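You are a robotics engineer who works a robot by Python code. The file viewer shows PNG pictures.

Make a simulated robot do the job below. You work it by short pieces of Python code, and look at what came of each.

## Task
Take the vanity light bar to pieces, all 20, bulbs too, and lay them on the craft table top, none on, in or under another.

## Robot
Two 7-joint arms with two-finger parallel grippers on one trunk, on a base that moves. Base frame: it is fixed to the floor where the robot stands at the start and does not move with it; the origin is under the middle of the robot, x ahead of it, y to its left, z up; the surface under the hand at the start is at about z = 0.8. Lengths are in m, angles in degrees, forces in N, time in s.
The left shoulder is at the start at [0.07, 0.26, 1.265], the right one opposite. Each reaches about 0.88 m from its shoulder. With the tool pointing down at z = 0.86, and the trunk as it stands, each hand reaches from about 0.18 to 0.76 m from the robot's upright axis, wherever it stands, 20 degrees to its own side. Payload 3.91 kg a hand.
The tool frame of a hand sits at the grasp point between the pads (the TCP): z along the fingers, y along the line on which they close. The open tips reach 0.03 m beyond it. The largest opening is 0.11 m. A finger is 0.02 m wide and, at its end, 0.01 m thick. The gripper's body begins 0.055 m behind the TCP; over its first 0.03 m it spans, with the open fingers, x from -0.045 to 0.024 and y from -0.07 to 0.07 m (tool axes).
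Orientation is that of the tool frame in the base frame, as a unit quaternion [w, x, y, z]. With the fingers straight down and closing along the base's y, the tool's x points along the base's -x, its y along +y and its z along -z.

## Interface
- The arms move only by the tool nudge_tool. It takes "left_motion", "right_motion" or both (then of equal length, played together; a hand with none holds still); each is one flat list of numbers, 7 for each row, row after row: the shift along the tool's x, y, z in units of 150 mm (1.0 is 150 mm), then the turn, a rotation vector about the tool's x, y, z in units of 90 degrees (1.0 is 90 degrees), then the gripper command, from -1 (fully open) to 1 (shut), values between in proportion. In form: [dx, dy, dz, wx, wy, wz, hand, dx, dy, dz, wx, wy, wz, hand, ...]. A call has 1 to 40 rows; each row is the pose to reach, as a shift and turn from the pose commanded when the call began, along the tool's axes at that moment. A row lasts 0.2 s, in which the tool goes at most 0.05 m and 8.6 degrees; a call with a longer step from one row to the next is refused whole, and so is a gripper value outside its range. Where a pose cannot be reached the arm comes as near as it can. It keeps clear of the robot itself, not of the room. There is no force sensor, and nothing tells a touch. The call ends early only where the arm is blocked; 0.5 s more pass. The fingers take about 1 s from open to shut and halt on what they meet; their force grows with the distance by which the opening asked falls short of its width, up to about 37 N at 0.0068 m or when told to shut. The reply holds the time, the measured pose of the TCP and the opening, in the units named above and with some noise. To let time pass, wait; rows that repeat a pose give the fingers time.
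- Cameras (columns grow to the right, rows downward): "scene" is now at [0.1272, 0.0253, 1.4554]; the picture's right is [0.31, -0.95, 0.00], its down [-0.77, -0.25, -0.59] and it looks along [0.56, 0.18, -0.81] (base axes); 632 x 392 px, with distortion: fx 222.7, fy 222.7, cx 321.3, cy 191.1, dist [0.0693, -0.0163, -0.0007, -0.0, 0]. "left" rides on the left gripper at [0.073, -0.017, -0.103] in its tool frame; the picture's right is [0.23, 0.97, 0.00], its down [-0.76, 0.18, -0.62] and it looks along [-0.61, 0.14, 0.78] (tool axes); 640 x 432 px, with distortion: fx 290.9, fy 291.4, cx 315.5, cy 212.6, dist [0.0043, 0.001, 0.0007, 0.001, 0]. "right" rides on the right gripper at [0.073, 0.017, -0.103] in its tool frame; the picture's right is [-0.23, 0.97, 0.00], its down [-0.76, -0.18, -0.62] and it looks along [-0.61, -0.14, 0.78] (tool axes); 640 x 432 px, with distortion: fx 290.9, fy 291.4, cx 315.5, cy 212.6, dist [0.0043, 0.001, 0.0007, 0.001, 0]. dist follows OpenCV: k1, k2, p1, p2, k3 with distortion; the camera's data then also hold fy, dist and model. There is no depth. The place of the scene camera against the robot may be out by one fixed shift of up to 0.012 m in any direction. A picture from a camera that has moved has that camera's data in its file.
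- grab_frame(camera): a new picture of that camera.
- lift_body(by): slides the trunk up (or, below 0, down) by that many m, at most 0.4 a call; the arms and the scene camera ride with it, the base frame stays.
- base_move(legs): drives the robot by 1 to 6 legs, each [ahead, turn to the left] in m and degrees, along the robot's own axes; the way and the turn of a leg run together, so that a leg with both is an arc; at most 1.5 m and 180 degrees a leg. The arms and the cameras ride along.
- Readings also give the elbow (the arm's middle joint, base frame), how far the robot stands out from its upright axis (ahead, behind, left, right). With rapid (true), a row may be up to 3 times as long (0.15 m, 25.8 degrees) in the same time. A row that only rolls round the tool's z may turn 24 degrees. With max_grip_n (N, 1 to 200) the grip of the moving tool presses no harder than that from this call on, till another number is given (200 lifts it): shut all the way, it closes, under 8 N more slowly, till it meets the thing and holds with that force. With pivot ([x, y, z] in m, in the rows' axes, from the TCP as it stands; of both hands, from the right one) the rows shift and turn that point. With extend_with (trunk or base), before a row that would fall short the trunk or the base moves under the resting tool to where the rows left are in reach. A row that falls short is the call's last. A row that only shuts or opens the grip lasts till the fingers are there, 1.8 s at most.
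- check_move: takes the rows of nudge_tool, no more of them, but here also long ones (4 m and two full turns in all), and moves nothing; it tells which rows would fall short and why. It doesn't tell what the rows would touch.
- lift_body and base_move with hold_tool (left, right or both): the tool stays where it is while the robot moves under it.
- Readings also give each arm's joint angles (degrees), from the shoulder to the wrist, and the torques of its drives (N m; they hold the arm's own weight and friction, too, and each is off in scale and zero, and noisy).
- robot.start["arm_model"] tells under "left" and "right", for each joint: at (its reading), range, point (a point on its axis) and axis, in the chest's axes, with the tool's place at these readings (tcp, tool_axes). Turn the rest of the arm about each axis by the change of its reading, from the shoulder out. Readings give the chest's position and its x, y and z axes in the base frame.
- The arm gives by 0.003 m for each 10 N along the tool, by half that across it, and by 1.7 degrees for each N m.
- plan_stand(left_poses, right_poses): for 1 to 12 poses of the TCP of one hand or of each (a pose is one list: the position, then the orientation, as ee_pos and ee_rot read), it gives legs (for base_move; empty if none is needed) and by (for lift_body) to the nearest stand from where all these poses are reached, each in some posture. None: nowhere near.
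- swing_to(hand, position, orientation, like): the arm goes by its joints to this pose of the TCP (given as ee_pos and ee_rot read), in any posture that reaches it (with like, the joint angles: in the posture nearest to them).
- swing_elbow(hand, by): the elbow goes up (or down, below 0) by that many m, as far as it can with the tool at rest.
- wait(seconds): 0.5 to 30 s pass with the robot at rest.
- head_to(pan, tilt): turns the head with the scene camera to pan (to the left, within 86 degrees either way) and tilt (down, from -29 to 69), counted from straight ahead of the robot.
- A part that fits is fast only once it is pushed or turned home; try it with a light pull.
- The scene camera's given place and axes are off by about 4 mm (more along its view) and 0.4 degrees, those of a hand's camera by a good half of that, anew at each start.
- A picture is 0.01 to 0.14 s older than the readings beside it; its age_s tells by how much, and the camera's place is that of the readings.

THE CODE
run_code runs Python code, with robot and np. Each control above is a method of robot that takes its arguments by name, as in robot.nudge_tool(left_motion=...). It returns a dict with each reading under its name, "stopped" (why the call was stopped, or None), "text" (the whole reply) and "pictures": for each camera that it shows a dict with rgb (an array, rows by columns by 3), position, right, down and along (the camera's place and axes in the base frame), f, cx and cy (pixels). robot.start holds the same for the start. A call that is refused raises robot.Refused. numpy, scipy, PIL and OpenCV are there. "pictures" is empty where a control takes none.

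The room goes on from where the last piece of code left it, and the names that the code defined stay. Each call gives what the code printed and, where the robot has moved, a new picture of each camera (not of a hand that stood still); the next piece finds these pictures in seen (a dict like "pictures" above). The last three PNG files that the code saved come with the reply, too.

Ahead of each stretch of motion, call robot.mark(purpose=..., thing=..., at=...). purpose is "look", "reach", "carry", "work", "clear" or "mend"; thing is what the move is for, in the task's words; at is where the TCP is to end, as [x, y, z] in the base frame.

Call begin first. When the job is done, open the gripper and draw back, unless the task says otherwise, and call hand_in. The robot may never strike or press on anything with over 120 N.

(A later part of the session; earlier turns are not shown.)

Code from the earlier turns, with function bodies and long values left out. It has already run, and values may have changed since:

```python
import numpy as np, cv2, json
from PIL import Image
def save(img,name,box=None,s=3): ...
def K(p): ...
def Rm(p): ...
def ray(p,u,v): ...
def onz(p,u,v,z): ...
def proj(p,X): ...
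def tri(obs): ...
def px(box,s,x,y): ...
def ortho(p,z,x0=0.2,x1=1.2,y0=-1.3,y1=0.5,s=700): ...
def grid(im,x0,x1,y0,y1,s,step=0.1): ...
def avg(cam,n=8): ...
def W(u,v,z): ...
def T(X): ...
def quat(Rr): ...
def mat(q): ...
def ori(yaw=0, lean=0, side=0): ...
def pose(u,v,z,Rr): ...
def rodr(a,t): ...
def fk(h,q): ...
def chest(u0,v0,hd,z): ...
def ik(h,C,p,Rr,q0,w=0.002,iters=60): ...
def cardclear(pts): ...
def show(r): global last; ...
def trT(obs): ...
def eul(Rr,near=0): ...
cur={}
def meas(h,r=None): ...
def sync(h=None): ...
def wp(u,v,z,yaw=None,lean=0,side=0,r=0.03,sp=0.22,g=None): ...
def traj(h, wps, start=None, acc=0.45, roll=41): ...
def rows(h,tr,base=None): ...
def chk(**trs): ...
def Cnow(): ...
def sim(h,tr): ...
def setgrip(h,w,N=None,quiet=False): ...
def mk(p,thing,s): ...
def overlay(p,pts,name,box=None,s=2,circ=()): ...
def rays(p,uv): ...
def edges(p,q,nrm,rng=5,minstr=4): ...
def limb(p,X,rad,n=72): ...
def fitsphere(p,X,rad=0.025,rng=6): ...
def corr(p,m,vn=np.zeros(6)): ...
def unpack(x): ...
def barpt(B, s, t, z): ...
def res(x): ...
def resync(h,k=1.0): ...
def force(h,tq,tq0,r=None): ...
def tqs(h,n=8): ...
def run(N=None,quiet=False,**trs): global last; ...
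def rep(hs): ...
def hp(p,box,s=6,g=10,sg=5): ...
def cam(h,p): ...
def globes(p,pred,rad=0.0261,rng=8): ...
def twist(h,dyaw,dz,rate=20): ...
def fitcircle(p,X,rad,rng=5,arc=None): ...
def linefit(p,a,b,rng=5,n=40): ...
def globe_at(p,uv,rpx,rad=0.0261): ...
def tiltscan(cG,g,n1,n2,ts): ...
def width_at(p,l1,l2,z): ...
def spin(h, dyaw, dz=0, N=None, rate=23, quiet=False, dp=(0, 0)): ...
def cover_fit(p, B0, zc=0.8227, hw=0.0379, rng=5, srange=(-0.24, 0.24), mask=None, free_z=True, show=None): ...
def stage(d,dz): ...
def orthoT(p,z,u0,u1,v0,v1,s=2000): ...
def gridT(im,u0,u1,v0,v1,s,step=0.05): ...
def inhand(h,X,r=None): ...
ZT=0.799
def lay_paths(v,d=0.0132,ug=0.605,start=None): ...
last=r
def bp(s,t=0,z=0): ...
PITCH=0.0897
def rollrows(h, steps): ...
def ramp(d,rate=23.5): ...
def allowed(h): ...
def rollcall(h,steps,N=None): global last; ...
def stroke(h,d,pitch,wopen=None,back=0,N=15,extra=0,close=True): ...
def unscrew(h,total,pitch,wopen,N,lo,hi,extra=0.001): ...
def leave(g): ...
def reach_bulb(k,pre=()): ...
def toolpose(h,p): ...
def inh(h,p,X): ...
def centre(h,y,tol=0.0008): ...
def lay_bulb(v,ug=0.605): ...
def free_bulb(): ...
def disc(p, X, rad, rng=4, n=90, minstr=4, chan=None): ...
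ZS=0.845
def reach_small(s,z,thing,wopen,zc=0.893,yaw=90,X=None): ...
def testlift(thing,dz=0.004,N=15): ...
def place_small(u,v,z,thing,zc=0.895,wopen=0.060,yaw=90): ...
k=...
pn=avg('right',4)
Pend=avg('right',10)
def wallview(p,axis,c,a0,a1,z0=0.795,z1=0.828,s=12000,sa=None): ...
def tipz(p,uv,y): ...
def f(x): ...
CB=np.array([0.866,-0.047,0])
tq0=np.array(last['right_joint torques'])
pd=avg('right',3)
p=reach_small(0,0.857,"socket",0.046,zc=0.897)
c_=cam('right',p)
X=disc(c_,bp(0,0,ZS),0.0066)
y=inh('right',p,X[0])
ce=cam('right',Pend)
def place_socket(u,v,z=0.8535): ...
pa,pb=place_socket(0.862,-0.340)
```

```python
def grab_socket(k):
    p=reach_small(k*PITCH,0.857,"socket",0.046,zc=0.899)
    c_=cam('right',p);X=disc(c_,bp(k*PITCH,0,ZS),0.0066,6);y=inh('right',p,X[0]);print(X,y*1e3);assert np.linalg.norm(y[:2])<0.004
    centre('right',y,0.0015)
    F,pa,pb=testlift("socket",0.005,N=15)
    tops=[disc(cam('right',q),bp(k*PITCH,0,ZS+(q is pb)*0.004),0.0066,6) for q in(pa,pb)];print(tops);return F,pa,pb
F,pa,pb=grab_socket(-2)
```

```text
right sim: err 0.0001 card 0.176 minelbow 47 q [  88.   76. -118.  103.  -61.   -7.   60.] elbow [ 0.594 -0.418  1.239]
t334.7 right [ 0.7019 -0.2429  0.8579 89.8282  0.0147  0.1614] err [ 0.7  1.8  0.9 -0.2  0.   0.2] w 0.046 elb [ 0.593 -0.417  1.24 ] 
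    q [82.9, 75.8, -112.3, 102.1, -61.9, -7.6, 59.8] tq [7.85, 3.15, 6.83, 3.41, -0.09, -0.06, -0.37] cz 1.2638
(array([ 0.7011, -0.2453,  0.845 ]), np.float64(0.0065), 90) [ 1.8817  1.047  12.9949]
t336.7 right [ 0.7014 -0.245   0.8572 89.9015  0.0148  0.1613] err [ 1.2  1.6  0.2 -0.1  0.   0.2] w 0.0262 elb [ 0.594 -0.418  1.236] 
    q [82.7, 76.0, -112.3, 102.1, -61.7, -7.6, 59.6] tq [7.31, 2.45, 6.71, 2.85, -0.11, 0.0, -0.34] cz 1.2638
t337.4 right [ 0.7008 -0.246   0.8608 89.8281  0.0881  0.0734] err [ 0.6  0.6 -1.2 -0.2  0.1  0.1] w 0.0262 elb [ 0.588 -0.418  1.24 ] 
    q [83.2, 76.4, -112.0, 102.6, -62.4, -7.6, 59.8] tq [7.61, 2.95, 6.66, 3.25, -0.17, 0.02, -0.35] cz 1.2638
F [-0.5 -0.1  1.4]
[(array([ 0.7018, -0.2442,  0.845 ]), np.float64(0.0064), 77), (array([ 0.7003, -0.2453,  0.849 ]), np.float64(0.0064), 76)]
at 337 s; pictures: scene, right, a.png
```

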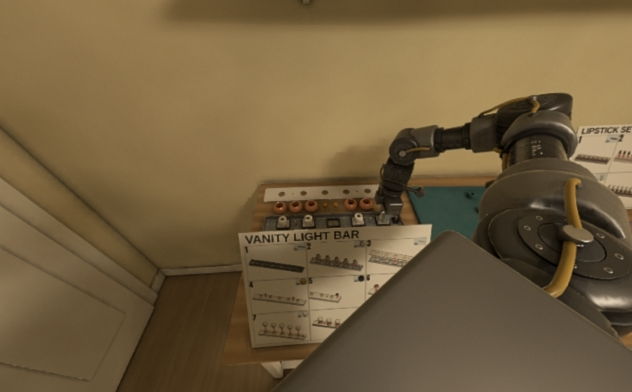

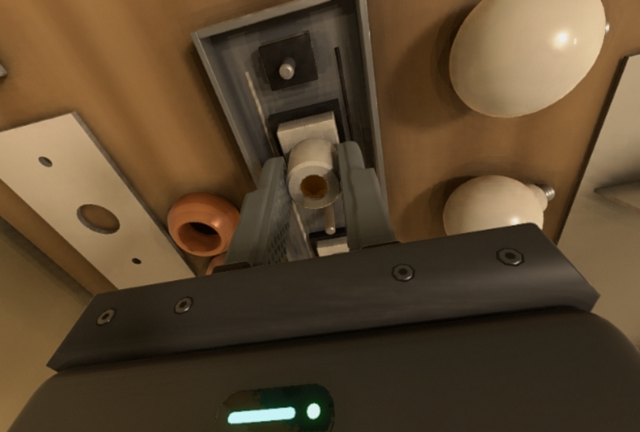

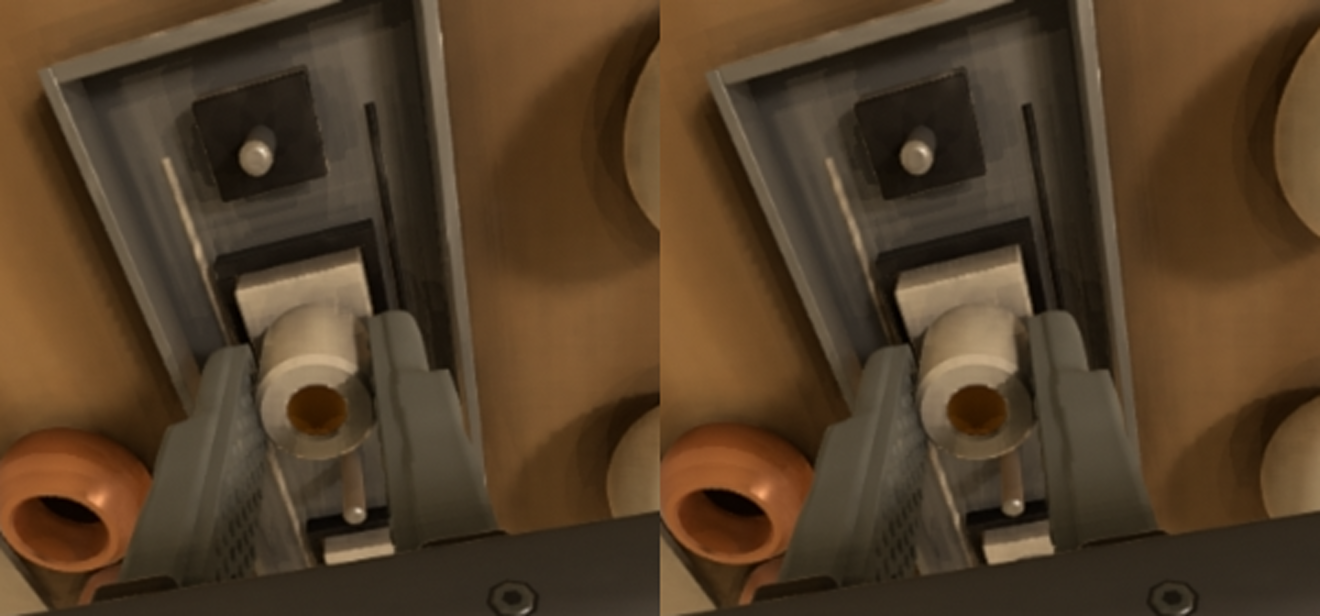

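```python
pa,pb=place_socket(0.568,-0.333,0.8508)
F,pa,pb=grab_socket(-1)
```

```text
right sim: err 0.0002 card 0.092 minelbow 103 q [  83.   97. -123.  123.  -55.  -19.   55.] elbow [ 0.491 -0.512  1.249]
t339.9 right [ 0.5679 -0.333   0.8504 89.9015  0.0148  0.1613] err [-0.1 -0.  -0.4 -0.1  0.   0.2] w 0.0265 elb [ 0.495 -0.511  1.252] 
    q [77.9, 96.7, -117.0, 123.4, -55.4, -19.0, 55.4] tq [1.83, 5.05, 5.67, 4.73, -0.09, 0.05, -0.35] cz 1.2598
force before release [0.  0.3 1.1]
socket top (array([ 0.5678, -0.335 ,  0.842 ]), np.float64(0.0063), 83)
right sim: err 0.0001 card 0.084 minelbow 102 q [  80.   65. -106.  103.  -66.   -9.   71.] elbow [ 0.629 -0.355  1.22 ]
t343.0 right [ 0.7023 -0.154   0.8578 89.9015  0.0148  0.1613] err [ 1.1  1.   0.8 -0.1  0.   0.2] w 0.0464 elb [ 0.629 -0.355  1.22 ] 
    q [80.0, 64.9, -105.4, 102.3, -67.0, -9.1, 71.1] tq [10.0, 3.38, 6.9, 3.83, -0.02, -0.09, -0.35] cz 1.2606
(array([ 0.7002, -0.1566,  0.845 ]), np.float64(0.0065), 88) [ 1.0953  1.2981 12.3604]
t345.1 right [ 0.7012 -0.1554  0.8575 89.9015  0.0148  0.1613] err [ 1.3  0.7  0.5 -0.1  0.   0.2] w 0.0261 elb [ 0.628 -0.357  1.219] 
    q [79.9, 65.1, -105.3, 102.6, -67.0, -9.3, 71.2] tq [10.13, 3.28, 6.74, 3.21, -0.08, 0.01, -0.34] cz 1.2606
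t346.0 right [ 0.7005 -0.1559  0.862  89.8283  0.0734 -0.0881] err [ 0.6  0.2  0.  -0.2  0.1 -0.1] w 0.026 elb [ 0.629 -0.355  1.22 ] 
    q [80.3, 65.4, -105.1, 103.3, -67.5, -9.5, 71.8] tq [10.03, 2.73, 6.85, 3.59, -0.48, 0.47, -0.4] cz 1.2606
F [-2.5 -0.5  2.3]
[(array([ 0.7012, -0.154 ,  0.845 ]), np.float64(0.0065), 79), (array([ 0.7007, -0.1548,  0.849 ]), np.float64(0.0065), 79)]
at 346 s; pictures: scene, right, b.png, a.png
```

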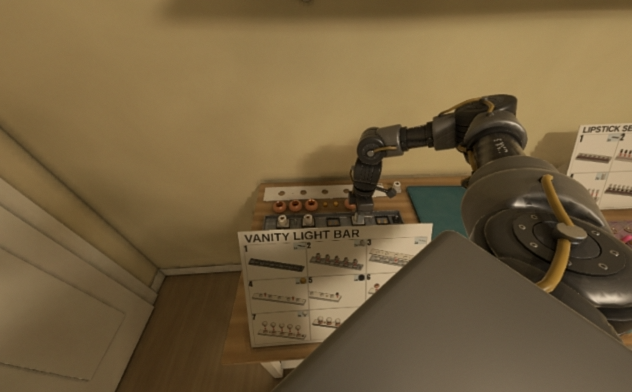

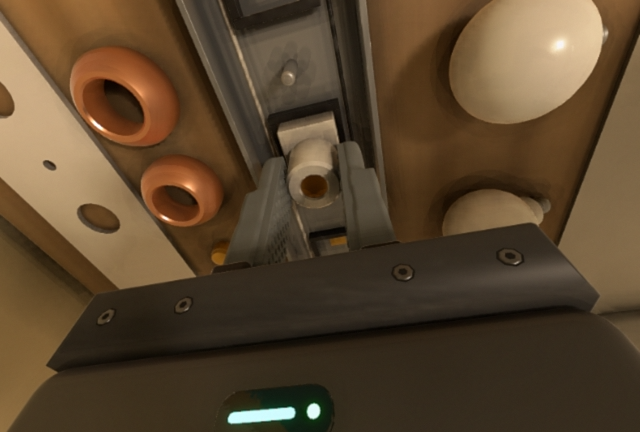

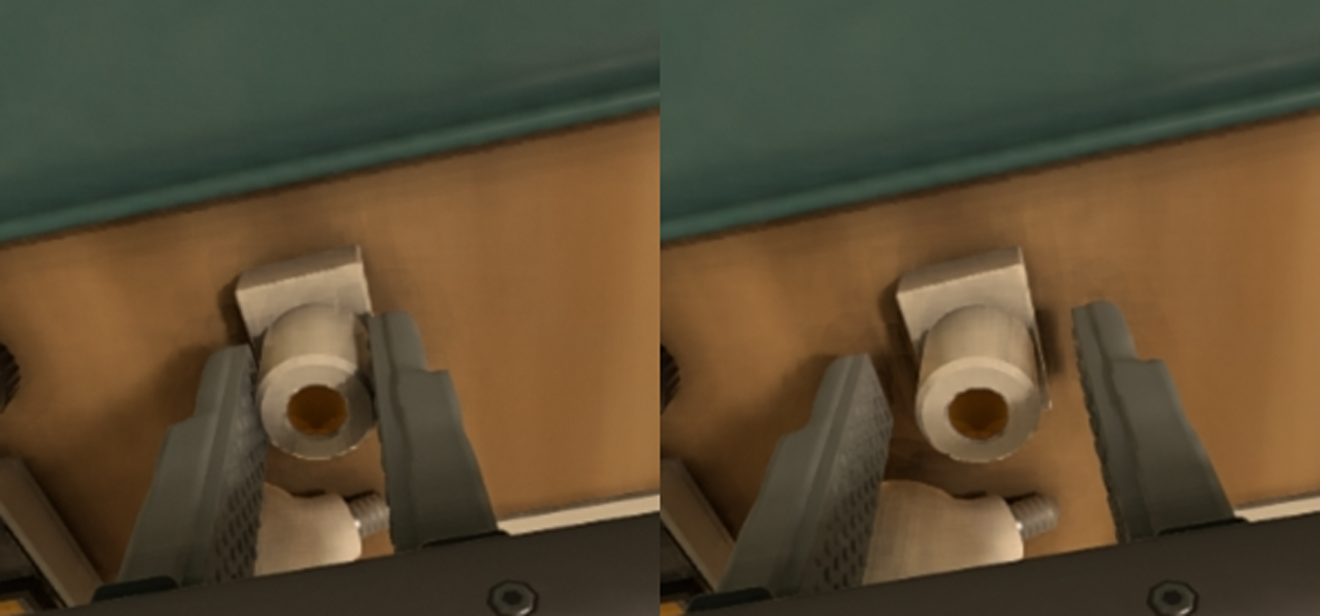

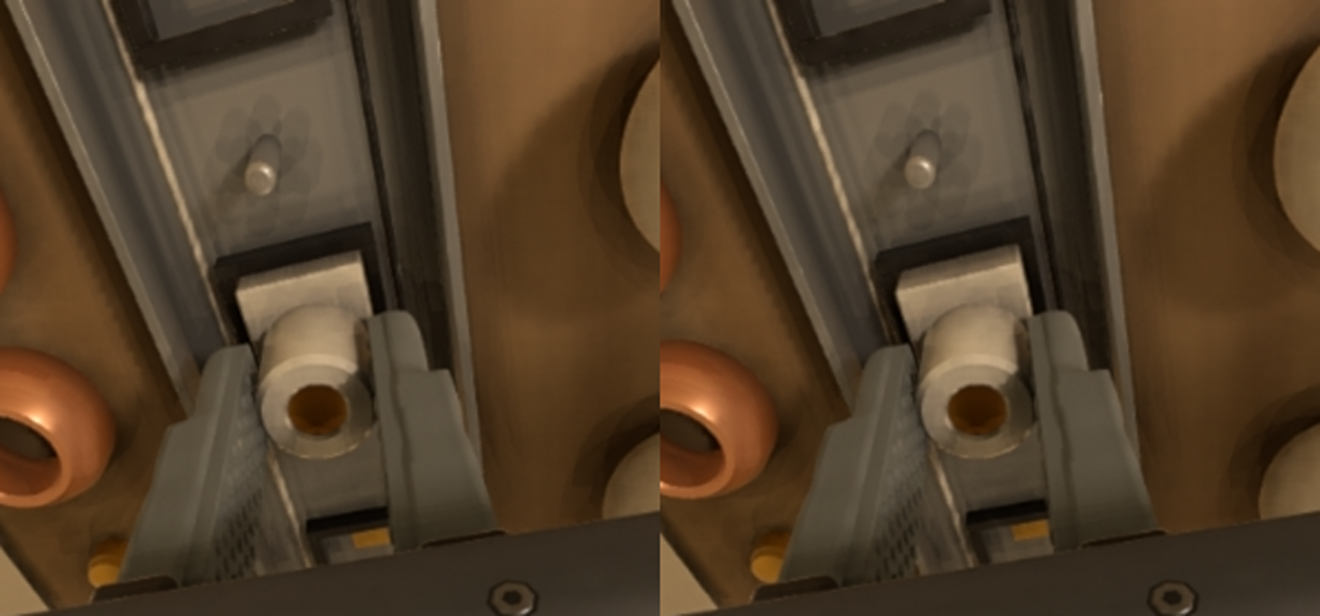

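```python
def grab_socket(k):
    p=reach_small(k*PITCH,0.857,"socket",0.046,zc=0.899)
    c_=cam('right',p);X=disc(c_,bp(k*PITCH,0,ZS),0.0066,6);y=inh('right',p,X[0]);print(X,y*1e3);assert np.linalg.norm(y[:2])<0.004
    centre('right',y,0.0025)
    return testlift("socket",0.005,N=15)
pa,pb=place_socket(0.788,-0.331,0.8508)
F,pa,pb=grab_socket(1)
```

```text
right sim: err 0.0001 card 0.175 minelbow 74 q [  79.   75. -109.   74.  -61.    5.   36.] elbow [ 0.596 -0.412  1.227]
t348.9 right [ 0.7892 -0.3309  0.8513 89.9896 -0.0149 -0.1614] err [ 1.2  0.1  0.5 -0.  -0.  -0.2] w 0.026 elb [ 0.596 -0.413  1.226] 
    q [77.1, 75.0, -105.8, 73.8, -61.7, 4.3, 35.4] tq [7.17, 4.46, 5.87, 1.81, -0.01, 0.03, -0.33] cz 1.2617
force before release [ 0.3  0.6 -3.8]
socket top (array([ 0.788 , -0.3343,  0.842 ]), np.float64(0.0064), 67)
right sim: err 0.0001 card 0.176 minelbow 74 q [  79.   40. -100.   89.  -73.   -8.   83.] elbow [ 0.665 -0.194  1.197]
t352.7 right [ 0.6999  0.0266  0.857  89.9896 -0.0881 -0.0732] err [-1.3  2.2  0.  -0.  -0.1 -0.1] w 0.046 elb [ 0.667 -0.188  1.209] 
    q [82.7, 38.9, -106.7, 89.5, -68.7, -5.7, 85.3] tq [14.4, 1.77, 7.2, 2.95, -0.06, -0.11, -0.34] cz 1.26
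(array([0.7016, 0.024 , 0.845 ]), np.float64(0.0066), 84) [ 1.2616 -0.7442 12.4536]
t354.2 right [ 0.7016  0.0267  0.8565 89.9896 -0.0881 -0.0732] err [ 0.4  2.3 -0.5 -0.  -0.1 -0.1] w 0.0261 elb [ 0.667 -0.188  1.209] 
    q [82.6, 38.9, -106.7, 89.3, -68.7, -5.6, 85.2] tq [14.69, 2.0, 7.01, 2.82, -0.05, -0.05, -0.35] cz 1.26
t354.9 right [ 0.7019  0.0242  0.8607 89.9894 -0.1031 -0.2346] err [ 0.7 -0.2 -1.3 -0.  -0.1 -0.2] w 0.0262 elb [ 0.669 -0.189  1.215] 
    q [83.1, 39.2, -106.5, 89.8, -69.2, -5.4, 85.4] tq [14.71, 1.72, 7.26, 3.05, -0.08, 0.08, -0.38] cz 1.26
F [-0.7  0.   0.7]
at 355 s; pictures: scene, right, b.png, a.png
```

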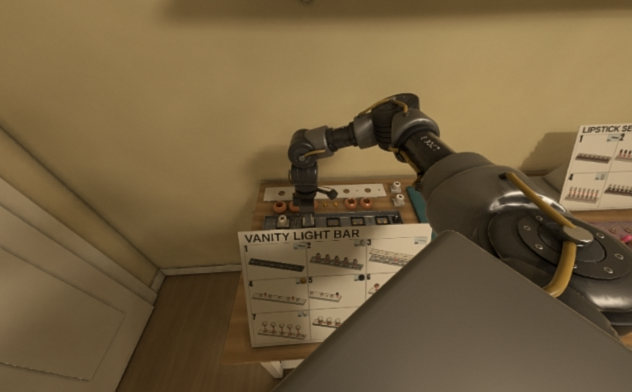

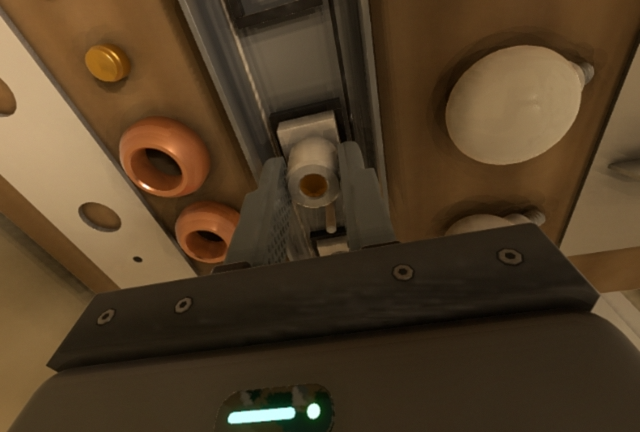

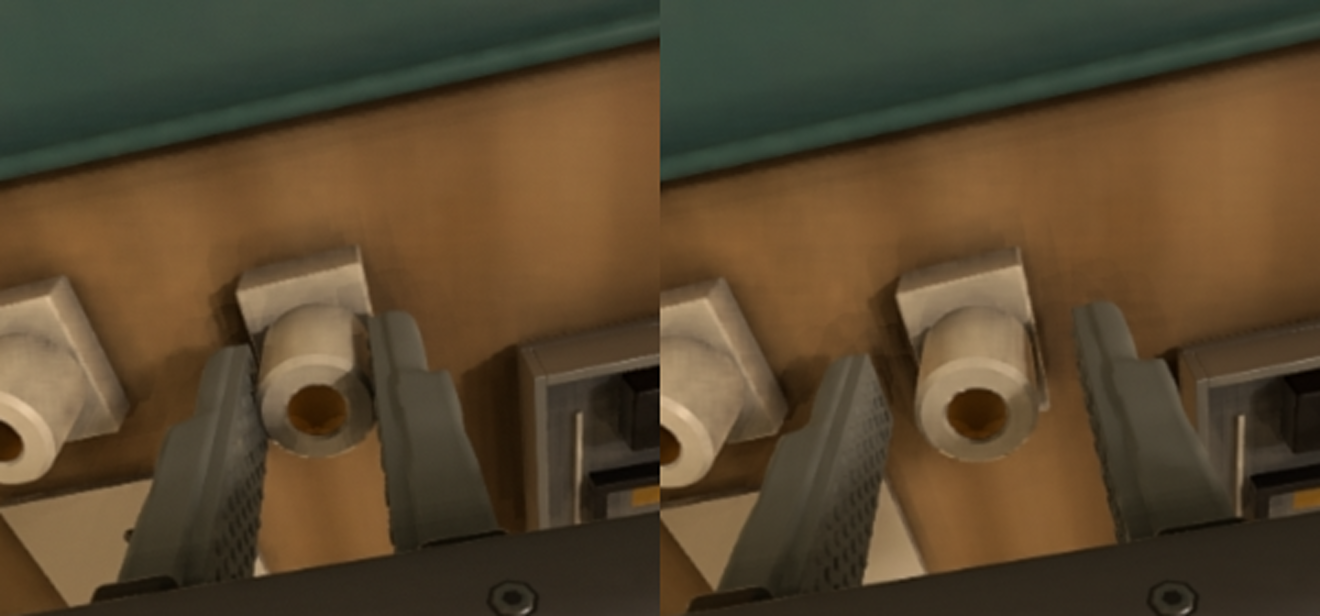

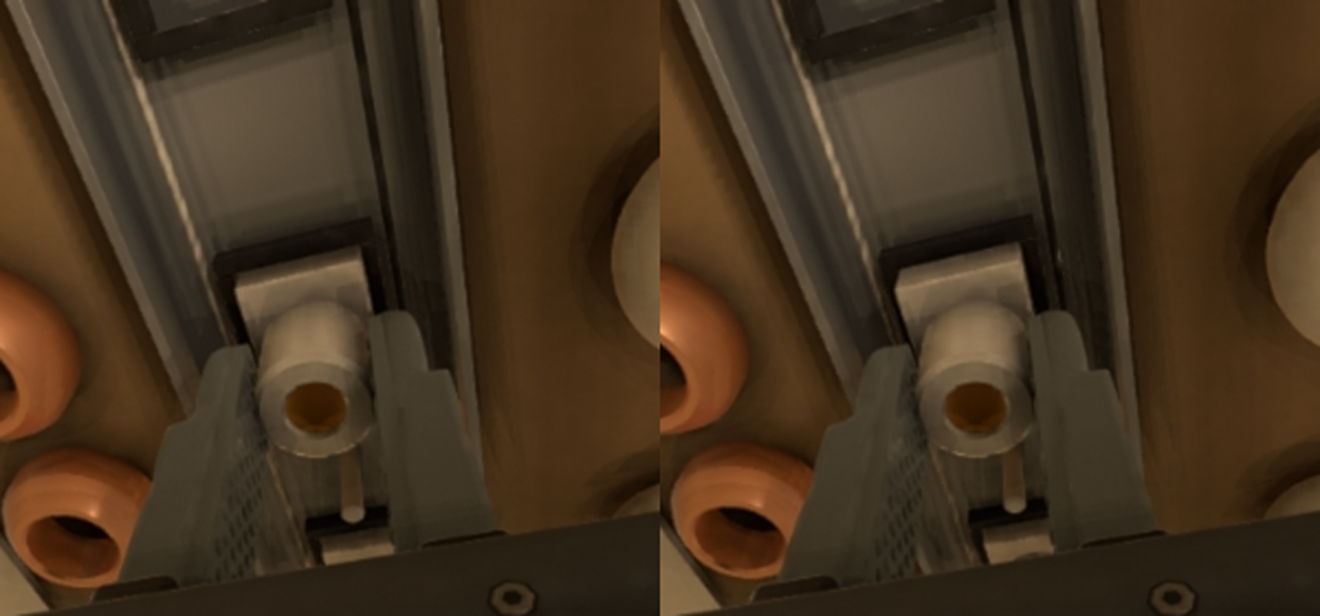

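```python
pa,pb=place_socket(0.788,-0.267,0.8513)
F,pa,pb=grab_socket(2)
sim('right',traj('right',[wp(0.70,0.114,0.913,90),wp(0.618,0.182,0.908,90),wp(0.618,0.182,0.851,90)]))
```

```text
right sim: err 0.0001 card 0.176 minelbow 78 q [  83.   70. -113.   79.  -61.    3.   45.] elbow [ 0.616 -0.382  1.23 ]
t358.4 right [ 0.7894 -0.2675  0.851  89.9896 -0.0881 -0.0732] err [ 1.4 -0.5 -0.3 -0.  -0.1 -0.1] w 0.0262 elb [ 0.616 -0.379  1.23 ] 
    q [84.4, 69.4, -114.3, 78.8, -60.5, 3.3, 45.7] tq [9.94, 3.04, 6.58, 1.96, -0.21, 0.01, -0.31] cz 1.2588
force before release [-0.4 -0.3  1.2]
socket top (array([ 0.7891, -0.27  ,  0.842 ]), np.float64(0.0063), 85)
right sim: err 0.0001 card 0.176 minelbow 75 q [  83.   26. -107.   76.  -69.   -1.   86.] elbow [ 0.657 -0.1    1.208]
t362.3 right [ 0.7011  0.1148  0.856  89.9013 -0.1761 -0.1465] err [-0.1  0.7 -1.  -0.1 -0.2 -0.1] w 0.0464 elb [ 0.655 -0.095  1.218] 
    q [85.2, 24.8, -111.2, 76.0, -66.6, 1.1, 87.2] tq [16.49, 1.21, 6.79, 2.34, -0.05, -0.11, -0.33] cz 1.2581
(array([0.7015, 0.1135, 0.845 ]), np.float64(0.0065), 74) [ 1.0917  0.4473 10.3436]
t363.9 right [ 0.7008  0.1149  0.8555 89.9894 -0.1763 -0.1465] err [-0.4  0.8 -1.5 -0.  -0.2 -0.1] w 0.0262 elb [ 0.657 -0.092  1.22 ] 
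    q [85.8, 24.5, -112.9, 76.1, -65.4, 2.0, 87.8] tq [16.66, 0.94, 6.79, 2.27, -0.08, 0.01, -0.36] cz 1.2586
t364.8 right [ 0.703   0.1147  0.8617 89.9013 -0.1761 -0.1465] err [ 1.8  0.6 -0.3 -0.1 -0.2 -0.1] w 0.0262 elb [ 0.658 -0.099  1.221] 
    q [86.4, 24.8, -112.6, 76.8, -66.0, 2.0, 88.1] tq [16.73, 0.57, 6.57, 1.86, -0.21, 0.08, -0.27] cz 1.2585
F [-0.1 -0.4  0.3]
right sim: err 0.0001 card 0.093 minelbow 77 q [  84.   15. -110.   80.  -67.   -2.  101.] elbow [ 0.633 -0.033  1.209]
at 365 s; pictures: scene, right, b.png, a.png
```

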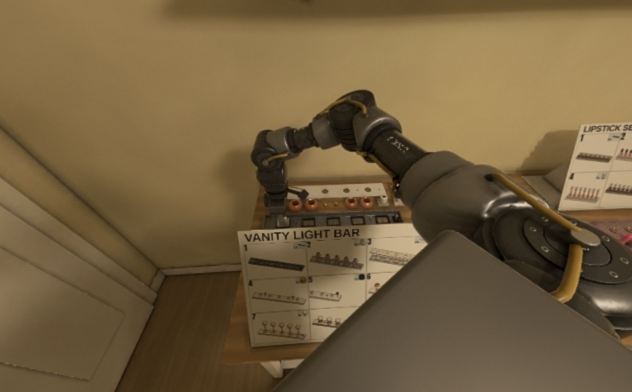

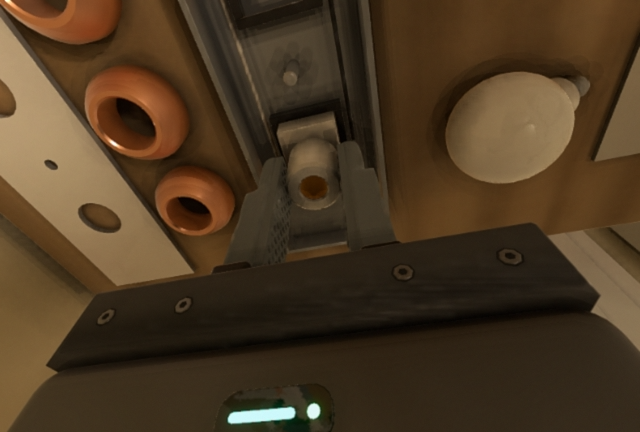

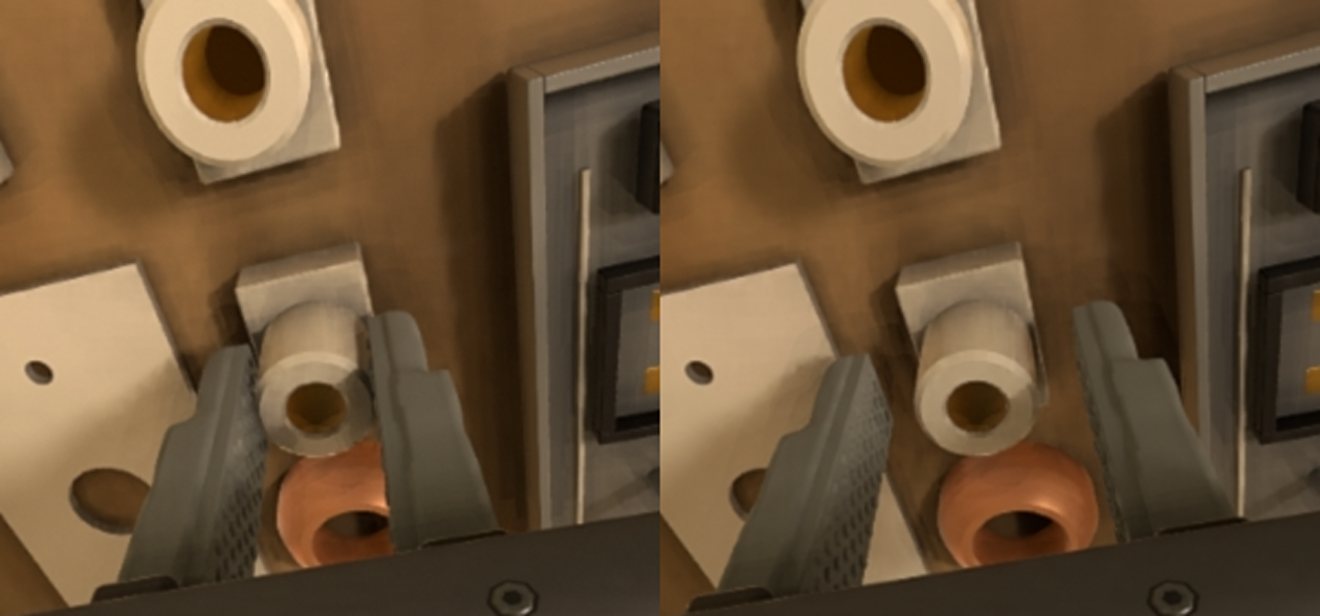

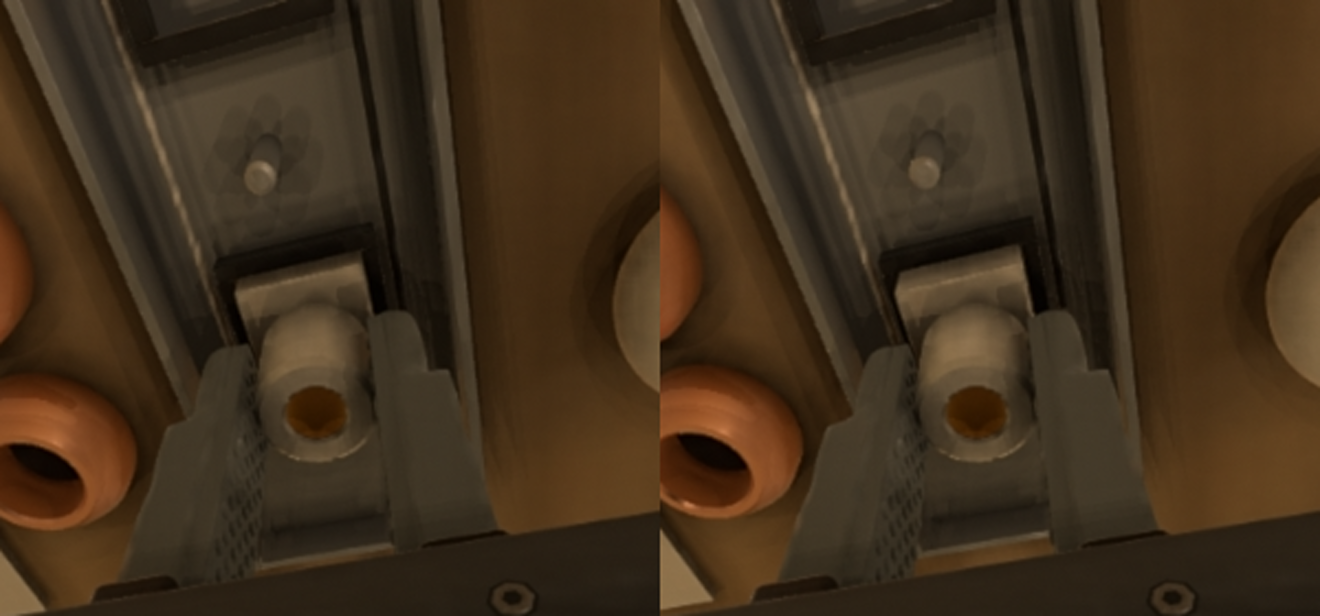

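```python
globes(cam('right',pb),[(0.606,0.110,0.825)],rng=10);print('table left edge',T(onz(cam('right',pb),600,227,ZT)),T(onz(cam('right',pb),450,237,ZT)))
pa,pb=place_socket(0.618,0.180,0.8513)
mk("clear","vanity light bar",[0.62,-0.07,1.09])
t=traj('right',[wp(0.618,0.180,0.905,90,r=0.015,sp=0.14),wp(0.68,0.09,1.0,65,r=0.07,g=0.11),wp(0.66,0.0,1.09,30,r=0.04),wp(0.62,-0.07,1.09,10)])
sim('right',t);run(right=t)
Pf=avg('right',6);Sfin=avg('scene',8)
Image.fromarray(gridT(orthoT(cam('right',Pf),0.805,0.5,0.96,-0.42,0.26,1900),0.5,0.96,-0.42,0.26,1900)).save('a.png')
save(Sfin['rgb'],'c.png',(240,170,440,250),6)
```

```text
table left edge [0.5115 0.2302 0.799 ] [0.6189 0.2156 0.799 ]
right sim: err 0.0001 card 0.093 minelbow 77 q [  84.   15. -110.   80.  -67.   -2.  101.] elbow [ 0.634 -0.035  1.209]
t367.0 right [ 0.6178  0.182   0.8496 89.9013 -0.1761 -0.1465] err [-0.2  2.  -1.7 -0.1 -0.2 -0.1] w 0.0262 elb [ 0.632 -0.029  1.214] 
    q [84.9, 14.6, -112.2, 80.4, -66.3, -1.1, 101.5] tq [16.47, 0.84, 6.86, 2.77, -0.06, -0.08, -0.29] cz 1.2572
force before release [ 0.3  0.1 -0.1]
socket top (array([0.6185, 0.1775, 0.842 ]), np.float64(0.0063), 77)
right sim: err 0.0343 card 0.093 minelbow 81 q [ 120.   57. -110.  122.  -84.   21.  172.] elbow [ 0.631 -0.32   1.362]
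CHECK right hand would fall short: row 13, 14, 15 (row 13: joint 5, 7 at its end (1 is at the shoulder); short by 0.026 m and 6.0 degrees; another posture of the arm reaches the last pose; with extend_with the robot looks for a place from which the rows are in reach)
Traceback (most recent call last):
  File "code96", line 6, in <module>
    sim('right',t);run(right=t)
                   ~~~^^^^^^^^^
  File "code17", line 15, in run
    if 'every row is in reach' not in ck['text']: print('CHECK',ck['text']);raise RuntimeError('not in reach')
                                                                            ^^^^^^^^^^^^^^^^^^^^^^^^^^^^^^^^^^
RuntimeError: not in reach
at 368 s; pictures: scene, right, b.png
```

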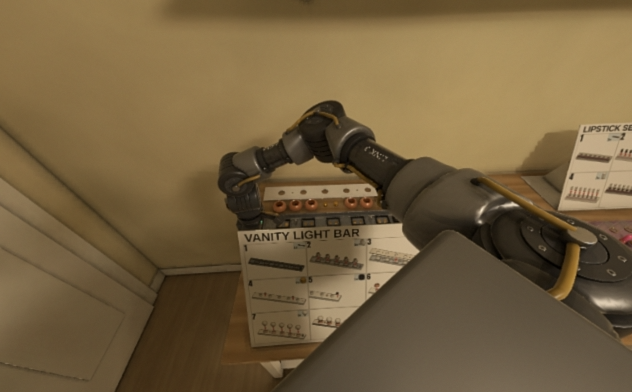

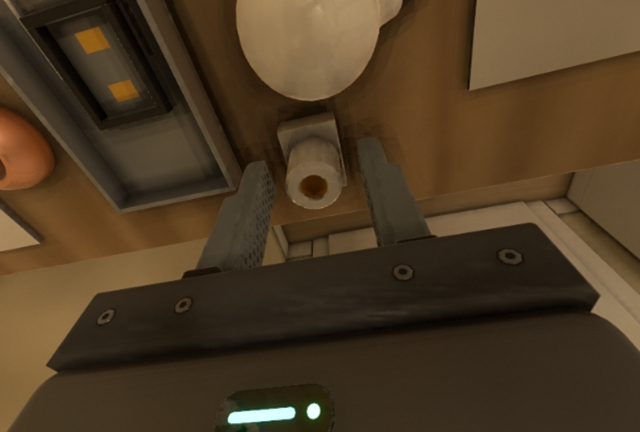

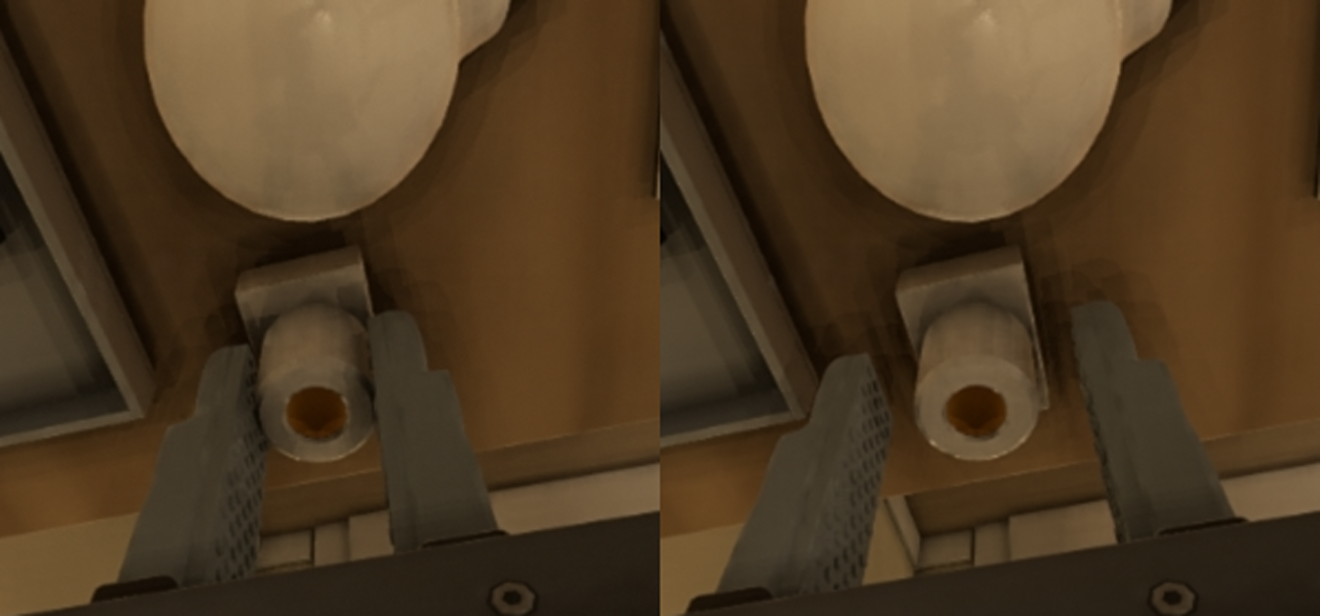

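```python
mk("clear","vanity light bar",[0.71,-0.32,1.05])
t=traj('right',[wp(0.618,0.180,0.905,90,r=0.015,sp=0.14),wp(0.69,0.10,1.0,90,r=0.07,g=0.11),wp(0.71,-0.04,1.04,90)])
sim('right',t);run(right=t)
Pf1=avg('right',6)
t=traj('right',[wp(0.71,-0.32,1.05,90)]);sim('right',t);run(right=t)
Pf2=avg('right',6);Sfin=avg('scene',8)
Bx=(0.5,0.96,-0.42,0.26,1900)
a1=orthoT(cam('right',Pf1),0.805,*Bx);a2=orthoT(cam('right',Pf2),0.805,*Bx);k=int((0.26+0.115)*1900);a1[:,k:]=a2[:,k:]
Image.fromarray(gridT(a1,*Bx)).save('a.png')
save(Pf1['rgb'],'b.png',(0,0,640,300),2)
save(Sfin['rgb'],'c.png',(225,170,445,360),5)
```

```text
right sim: err 0.0001 card 0.093 minelbow 81 q [ 109.   50. -110.  105.  -82.   10.   88.] elbow [ 0.653 -0.268  1.333]
t370.4 right [ 0.7091 -0.0394  1.0386 89.9898  0.0434 -0.4109] err [-0.9  0.6 -1.4 -0.   0.  -0.4] w 0.1095 elb [ 0.65  -0.266  1.359] 
    q [115.3, 48.8, -120.7, 106.7, -74.5, 12.2, 90.1] tq [12.56, -4.3, 7.01, 0.52, -0.2, 0.05, -0.34] cz 1.2569
right sim: err 0.0457 card 0.185 minelbow 99 q [ 142.   79. -147.  100.  -84.    9.   51.] elbow [ 0.563 -0.447  1.313]
CHECK right hand would fall short: row 7, 8, 9 (row 7: joint 3, 5 at its end (1 is at the shoulder); short by 0.032 m and 0.0 degrees; another posture of the arm reaches the last pose; with extend_with the robot looks for a place from which the rows are in reach)
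Traceback (most recent call last):
  File "code97", line 6, in <module>
    t=traj('right',[wp(0.71,-0.32,1.05,90)]);sim('right',t);run(right=t)
                                                            ~~~^^^^^^^^^
  File "code17", line 15, in run
    if 'every row is in reach' not in ck['text']: print('CHECK',ck['text']);raise RuntimeError('not in reach')
                                                                            ^^^^^^^^^^^^^^^^^^^^^^^^^^^^^^^^^^
RuntimeError: not in reach
at 370 s; pictures: scene, right
```

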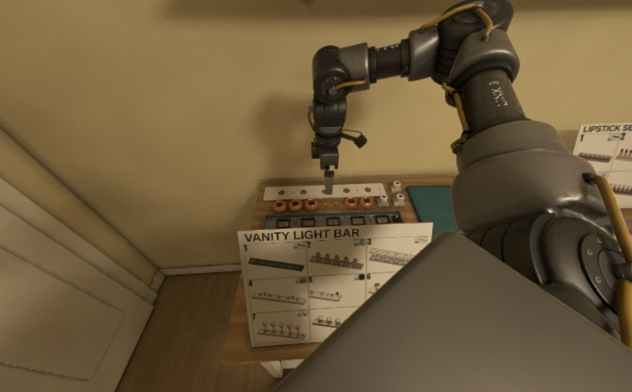

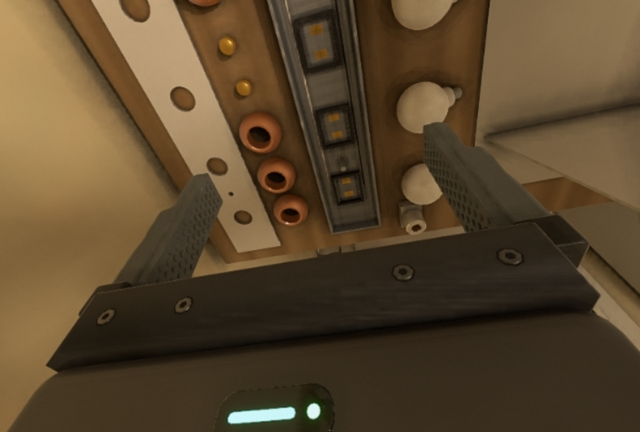

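```python
mk("clear","vanity light bar",[0.73,-0.31,1.0])
t=traj('right',[wp(0.73,-0.31,1.0,90)]);sim('right',t);run(right=t)
Pf2=avg('right',6);Sfin=avg('scene',8)
Bx=(0.5,0.96,-0.42,0.26,1900)
a1=orthoT(cam('right',Pf1),0.805,*Bx);a2=orthoT(cam('right',Pf2),0.805,*Bx);k=int((0.26+0.115)*1900);a1[:,k:]=a2[:,k:]
Image.fromarray(gridT(a1,*Bx)).save('a.png')
save(Pf2['rgb'],'b.png',(0,0,640,300),2)
save(Sfin['rgb'],'c.png',(225,170,445,360),5)
```

```text
right sim: err 0.0002 card 0.186 minelbow 100 q [ 142.   83. -147.  101.  -84.    4.   50.] elbow [ 0.552 -0.462  1.289]
t372.7 right [ 0.7287 -0.3102  0.9996 90.1514  0.1311 -0.3378] err [-1.3 -0.2 -0.4  0.2  0.1 -0.3] w 0.1095 elb [ 0.552 -0.463  1.288] 
    q [134.3, 84.6, -138.5, 101.0, -84.8, 2.7, 49.7] tq [5.61, -14.46, 7.72, 2.49, -0.07, -0.11, -0.28] cz 1.2627
at 373 s; pictures: scene, right, a.png, b.png, c.png
```

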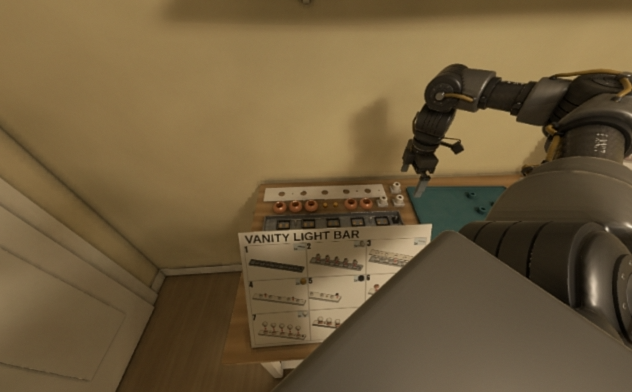

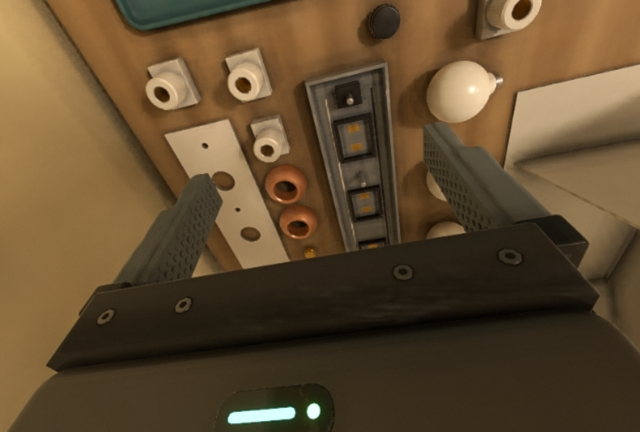

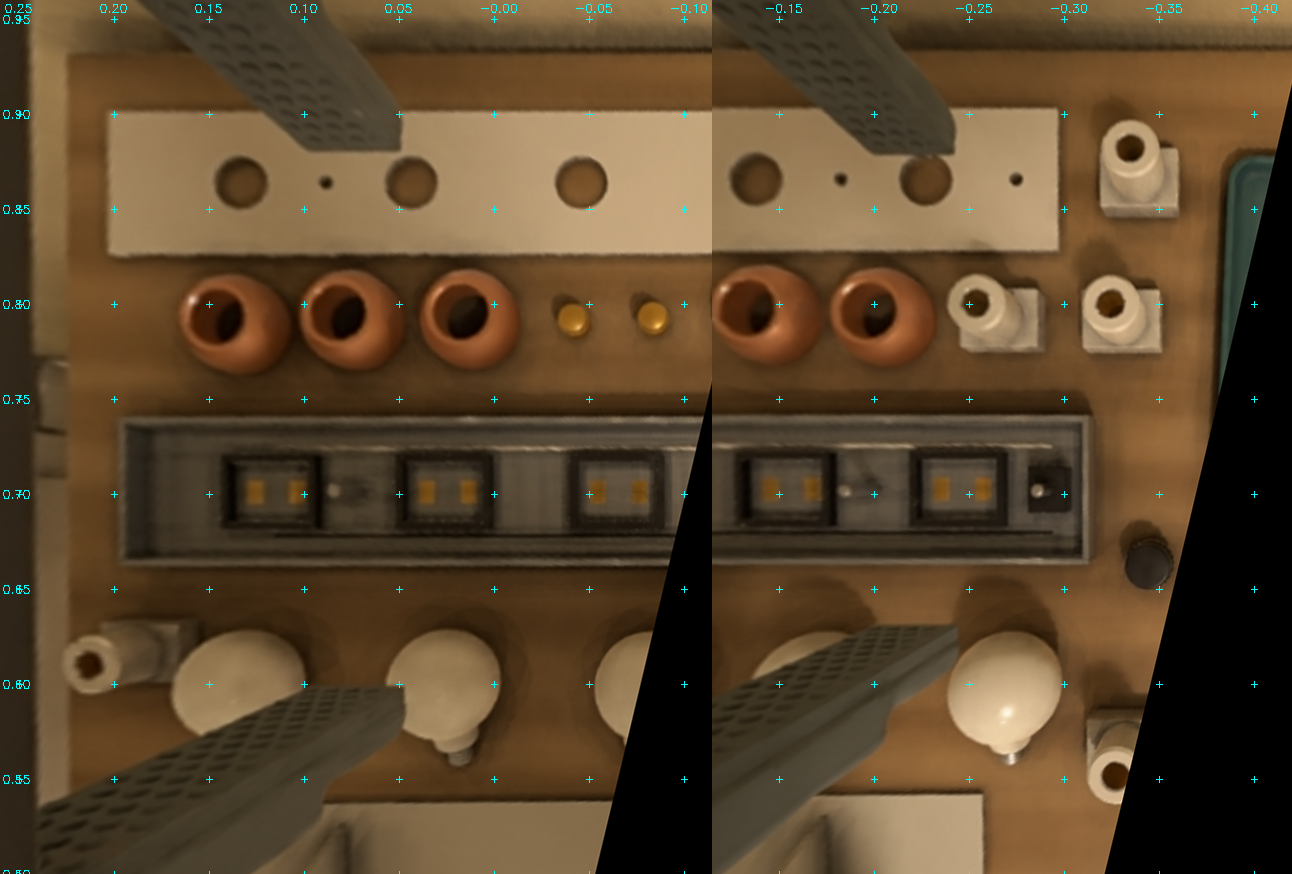

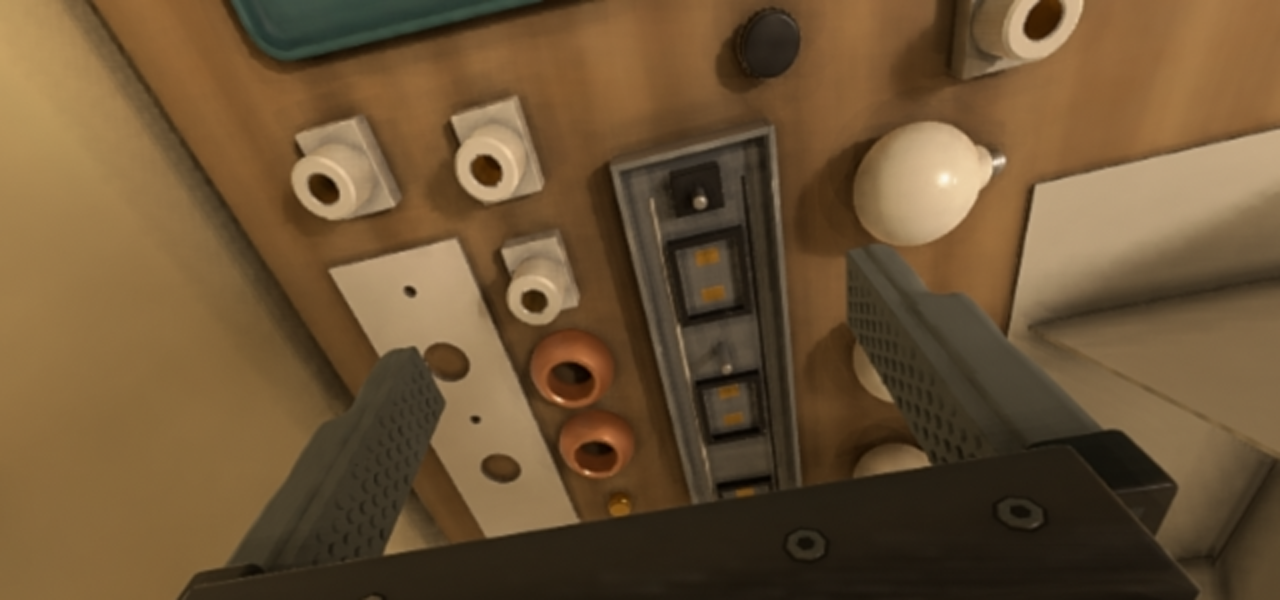

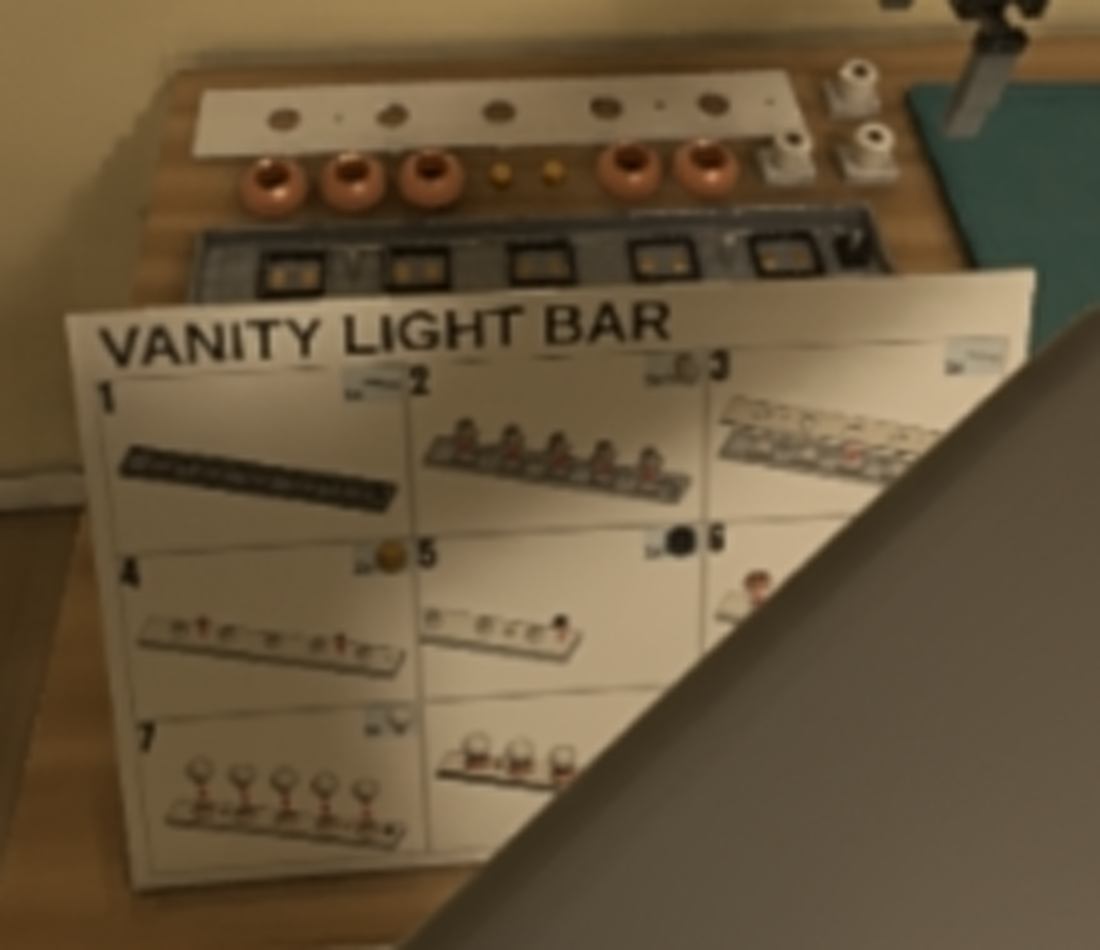

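Request:
hand_in()

```text
Handed in.
```

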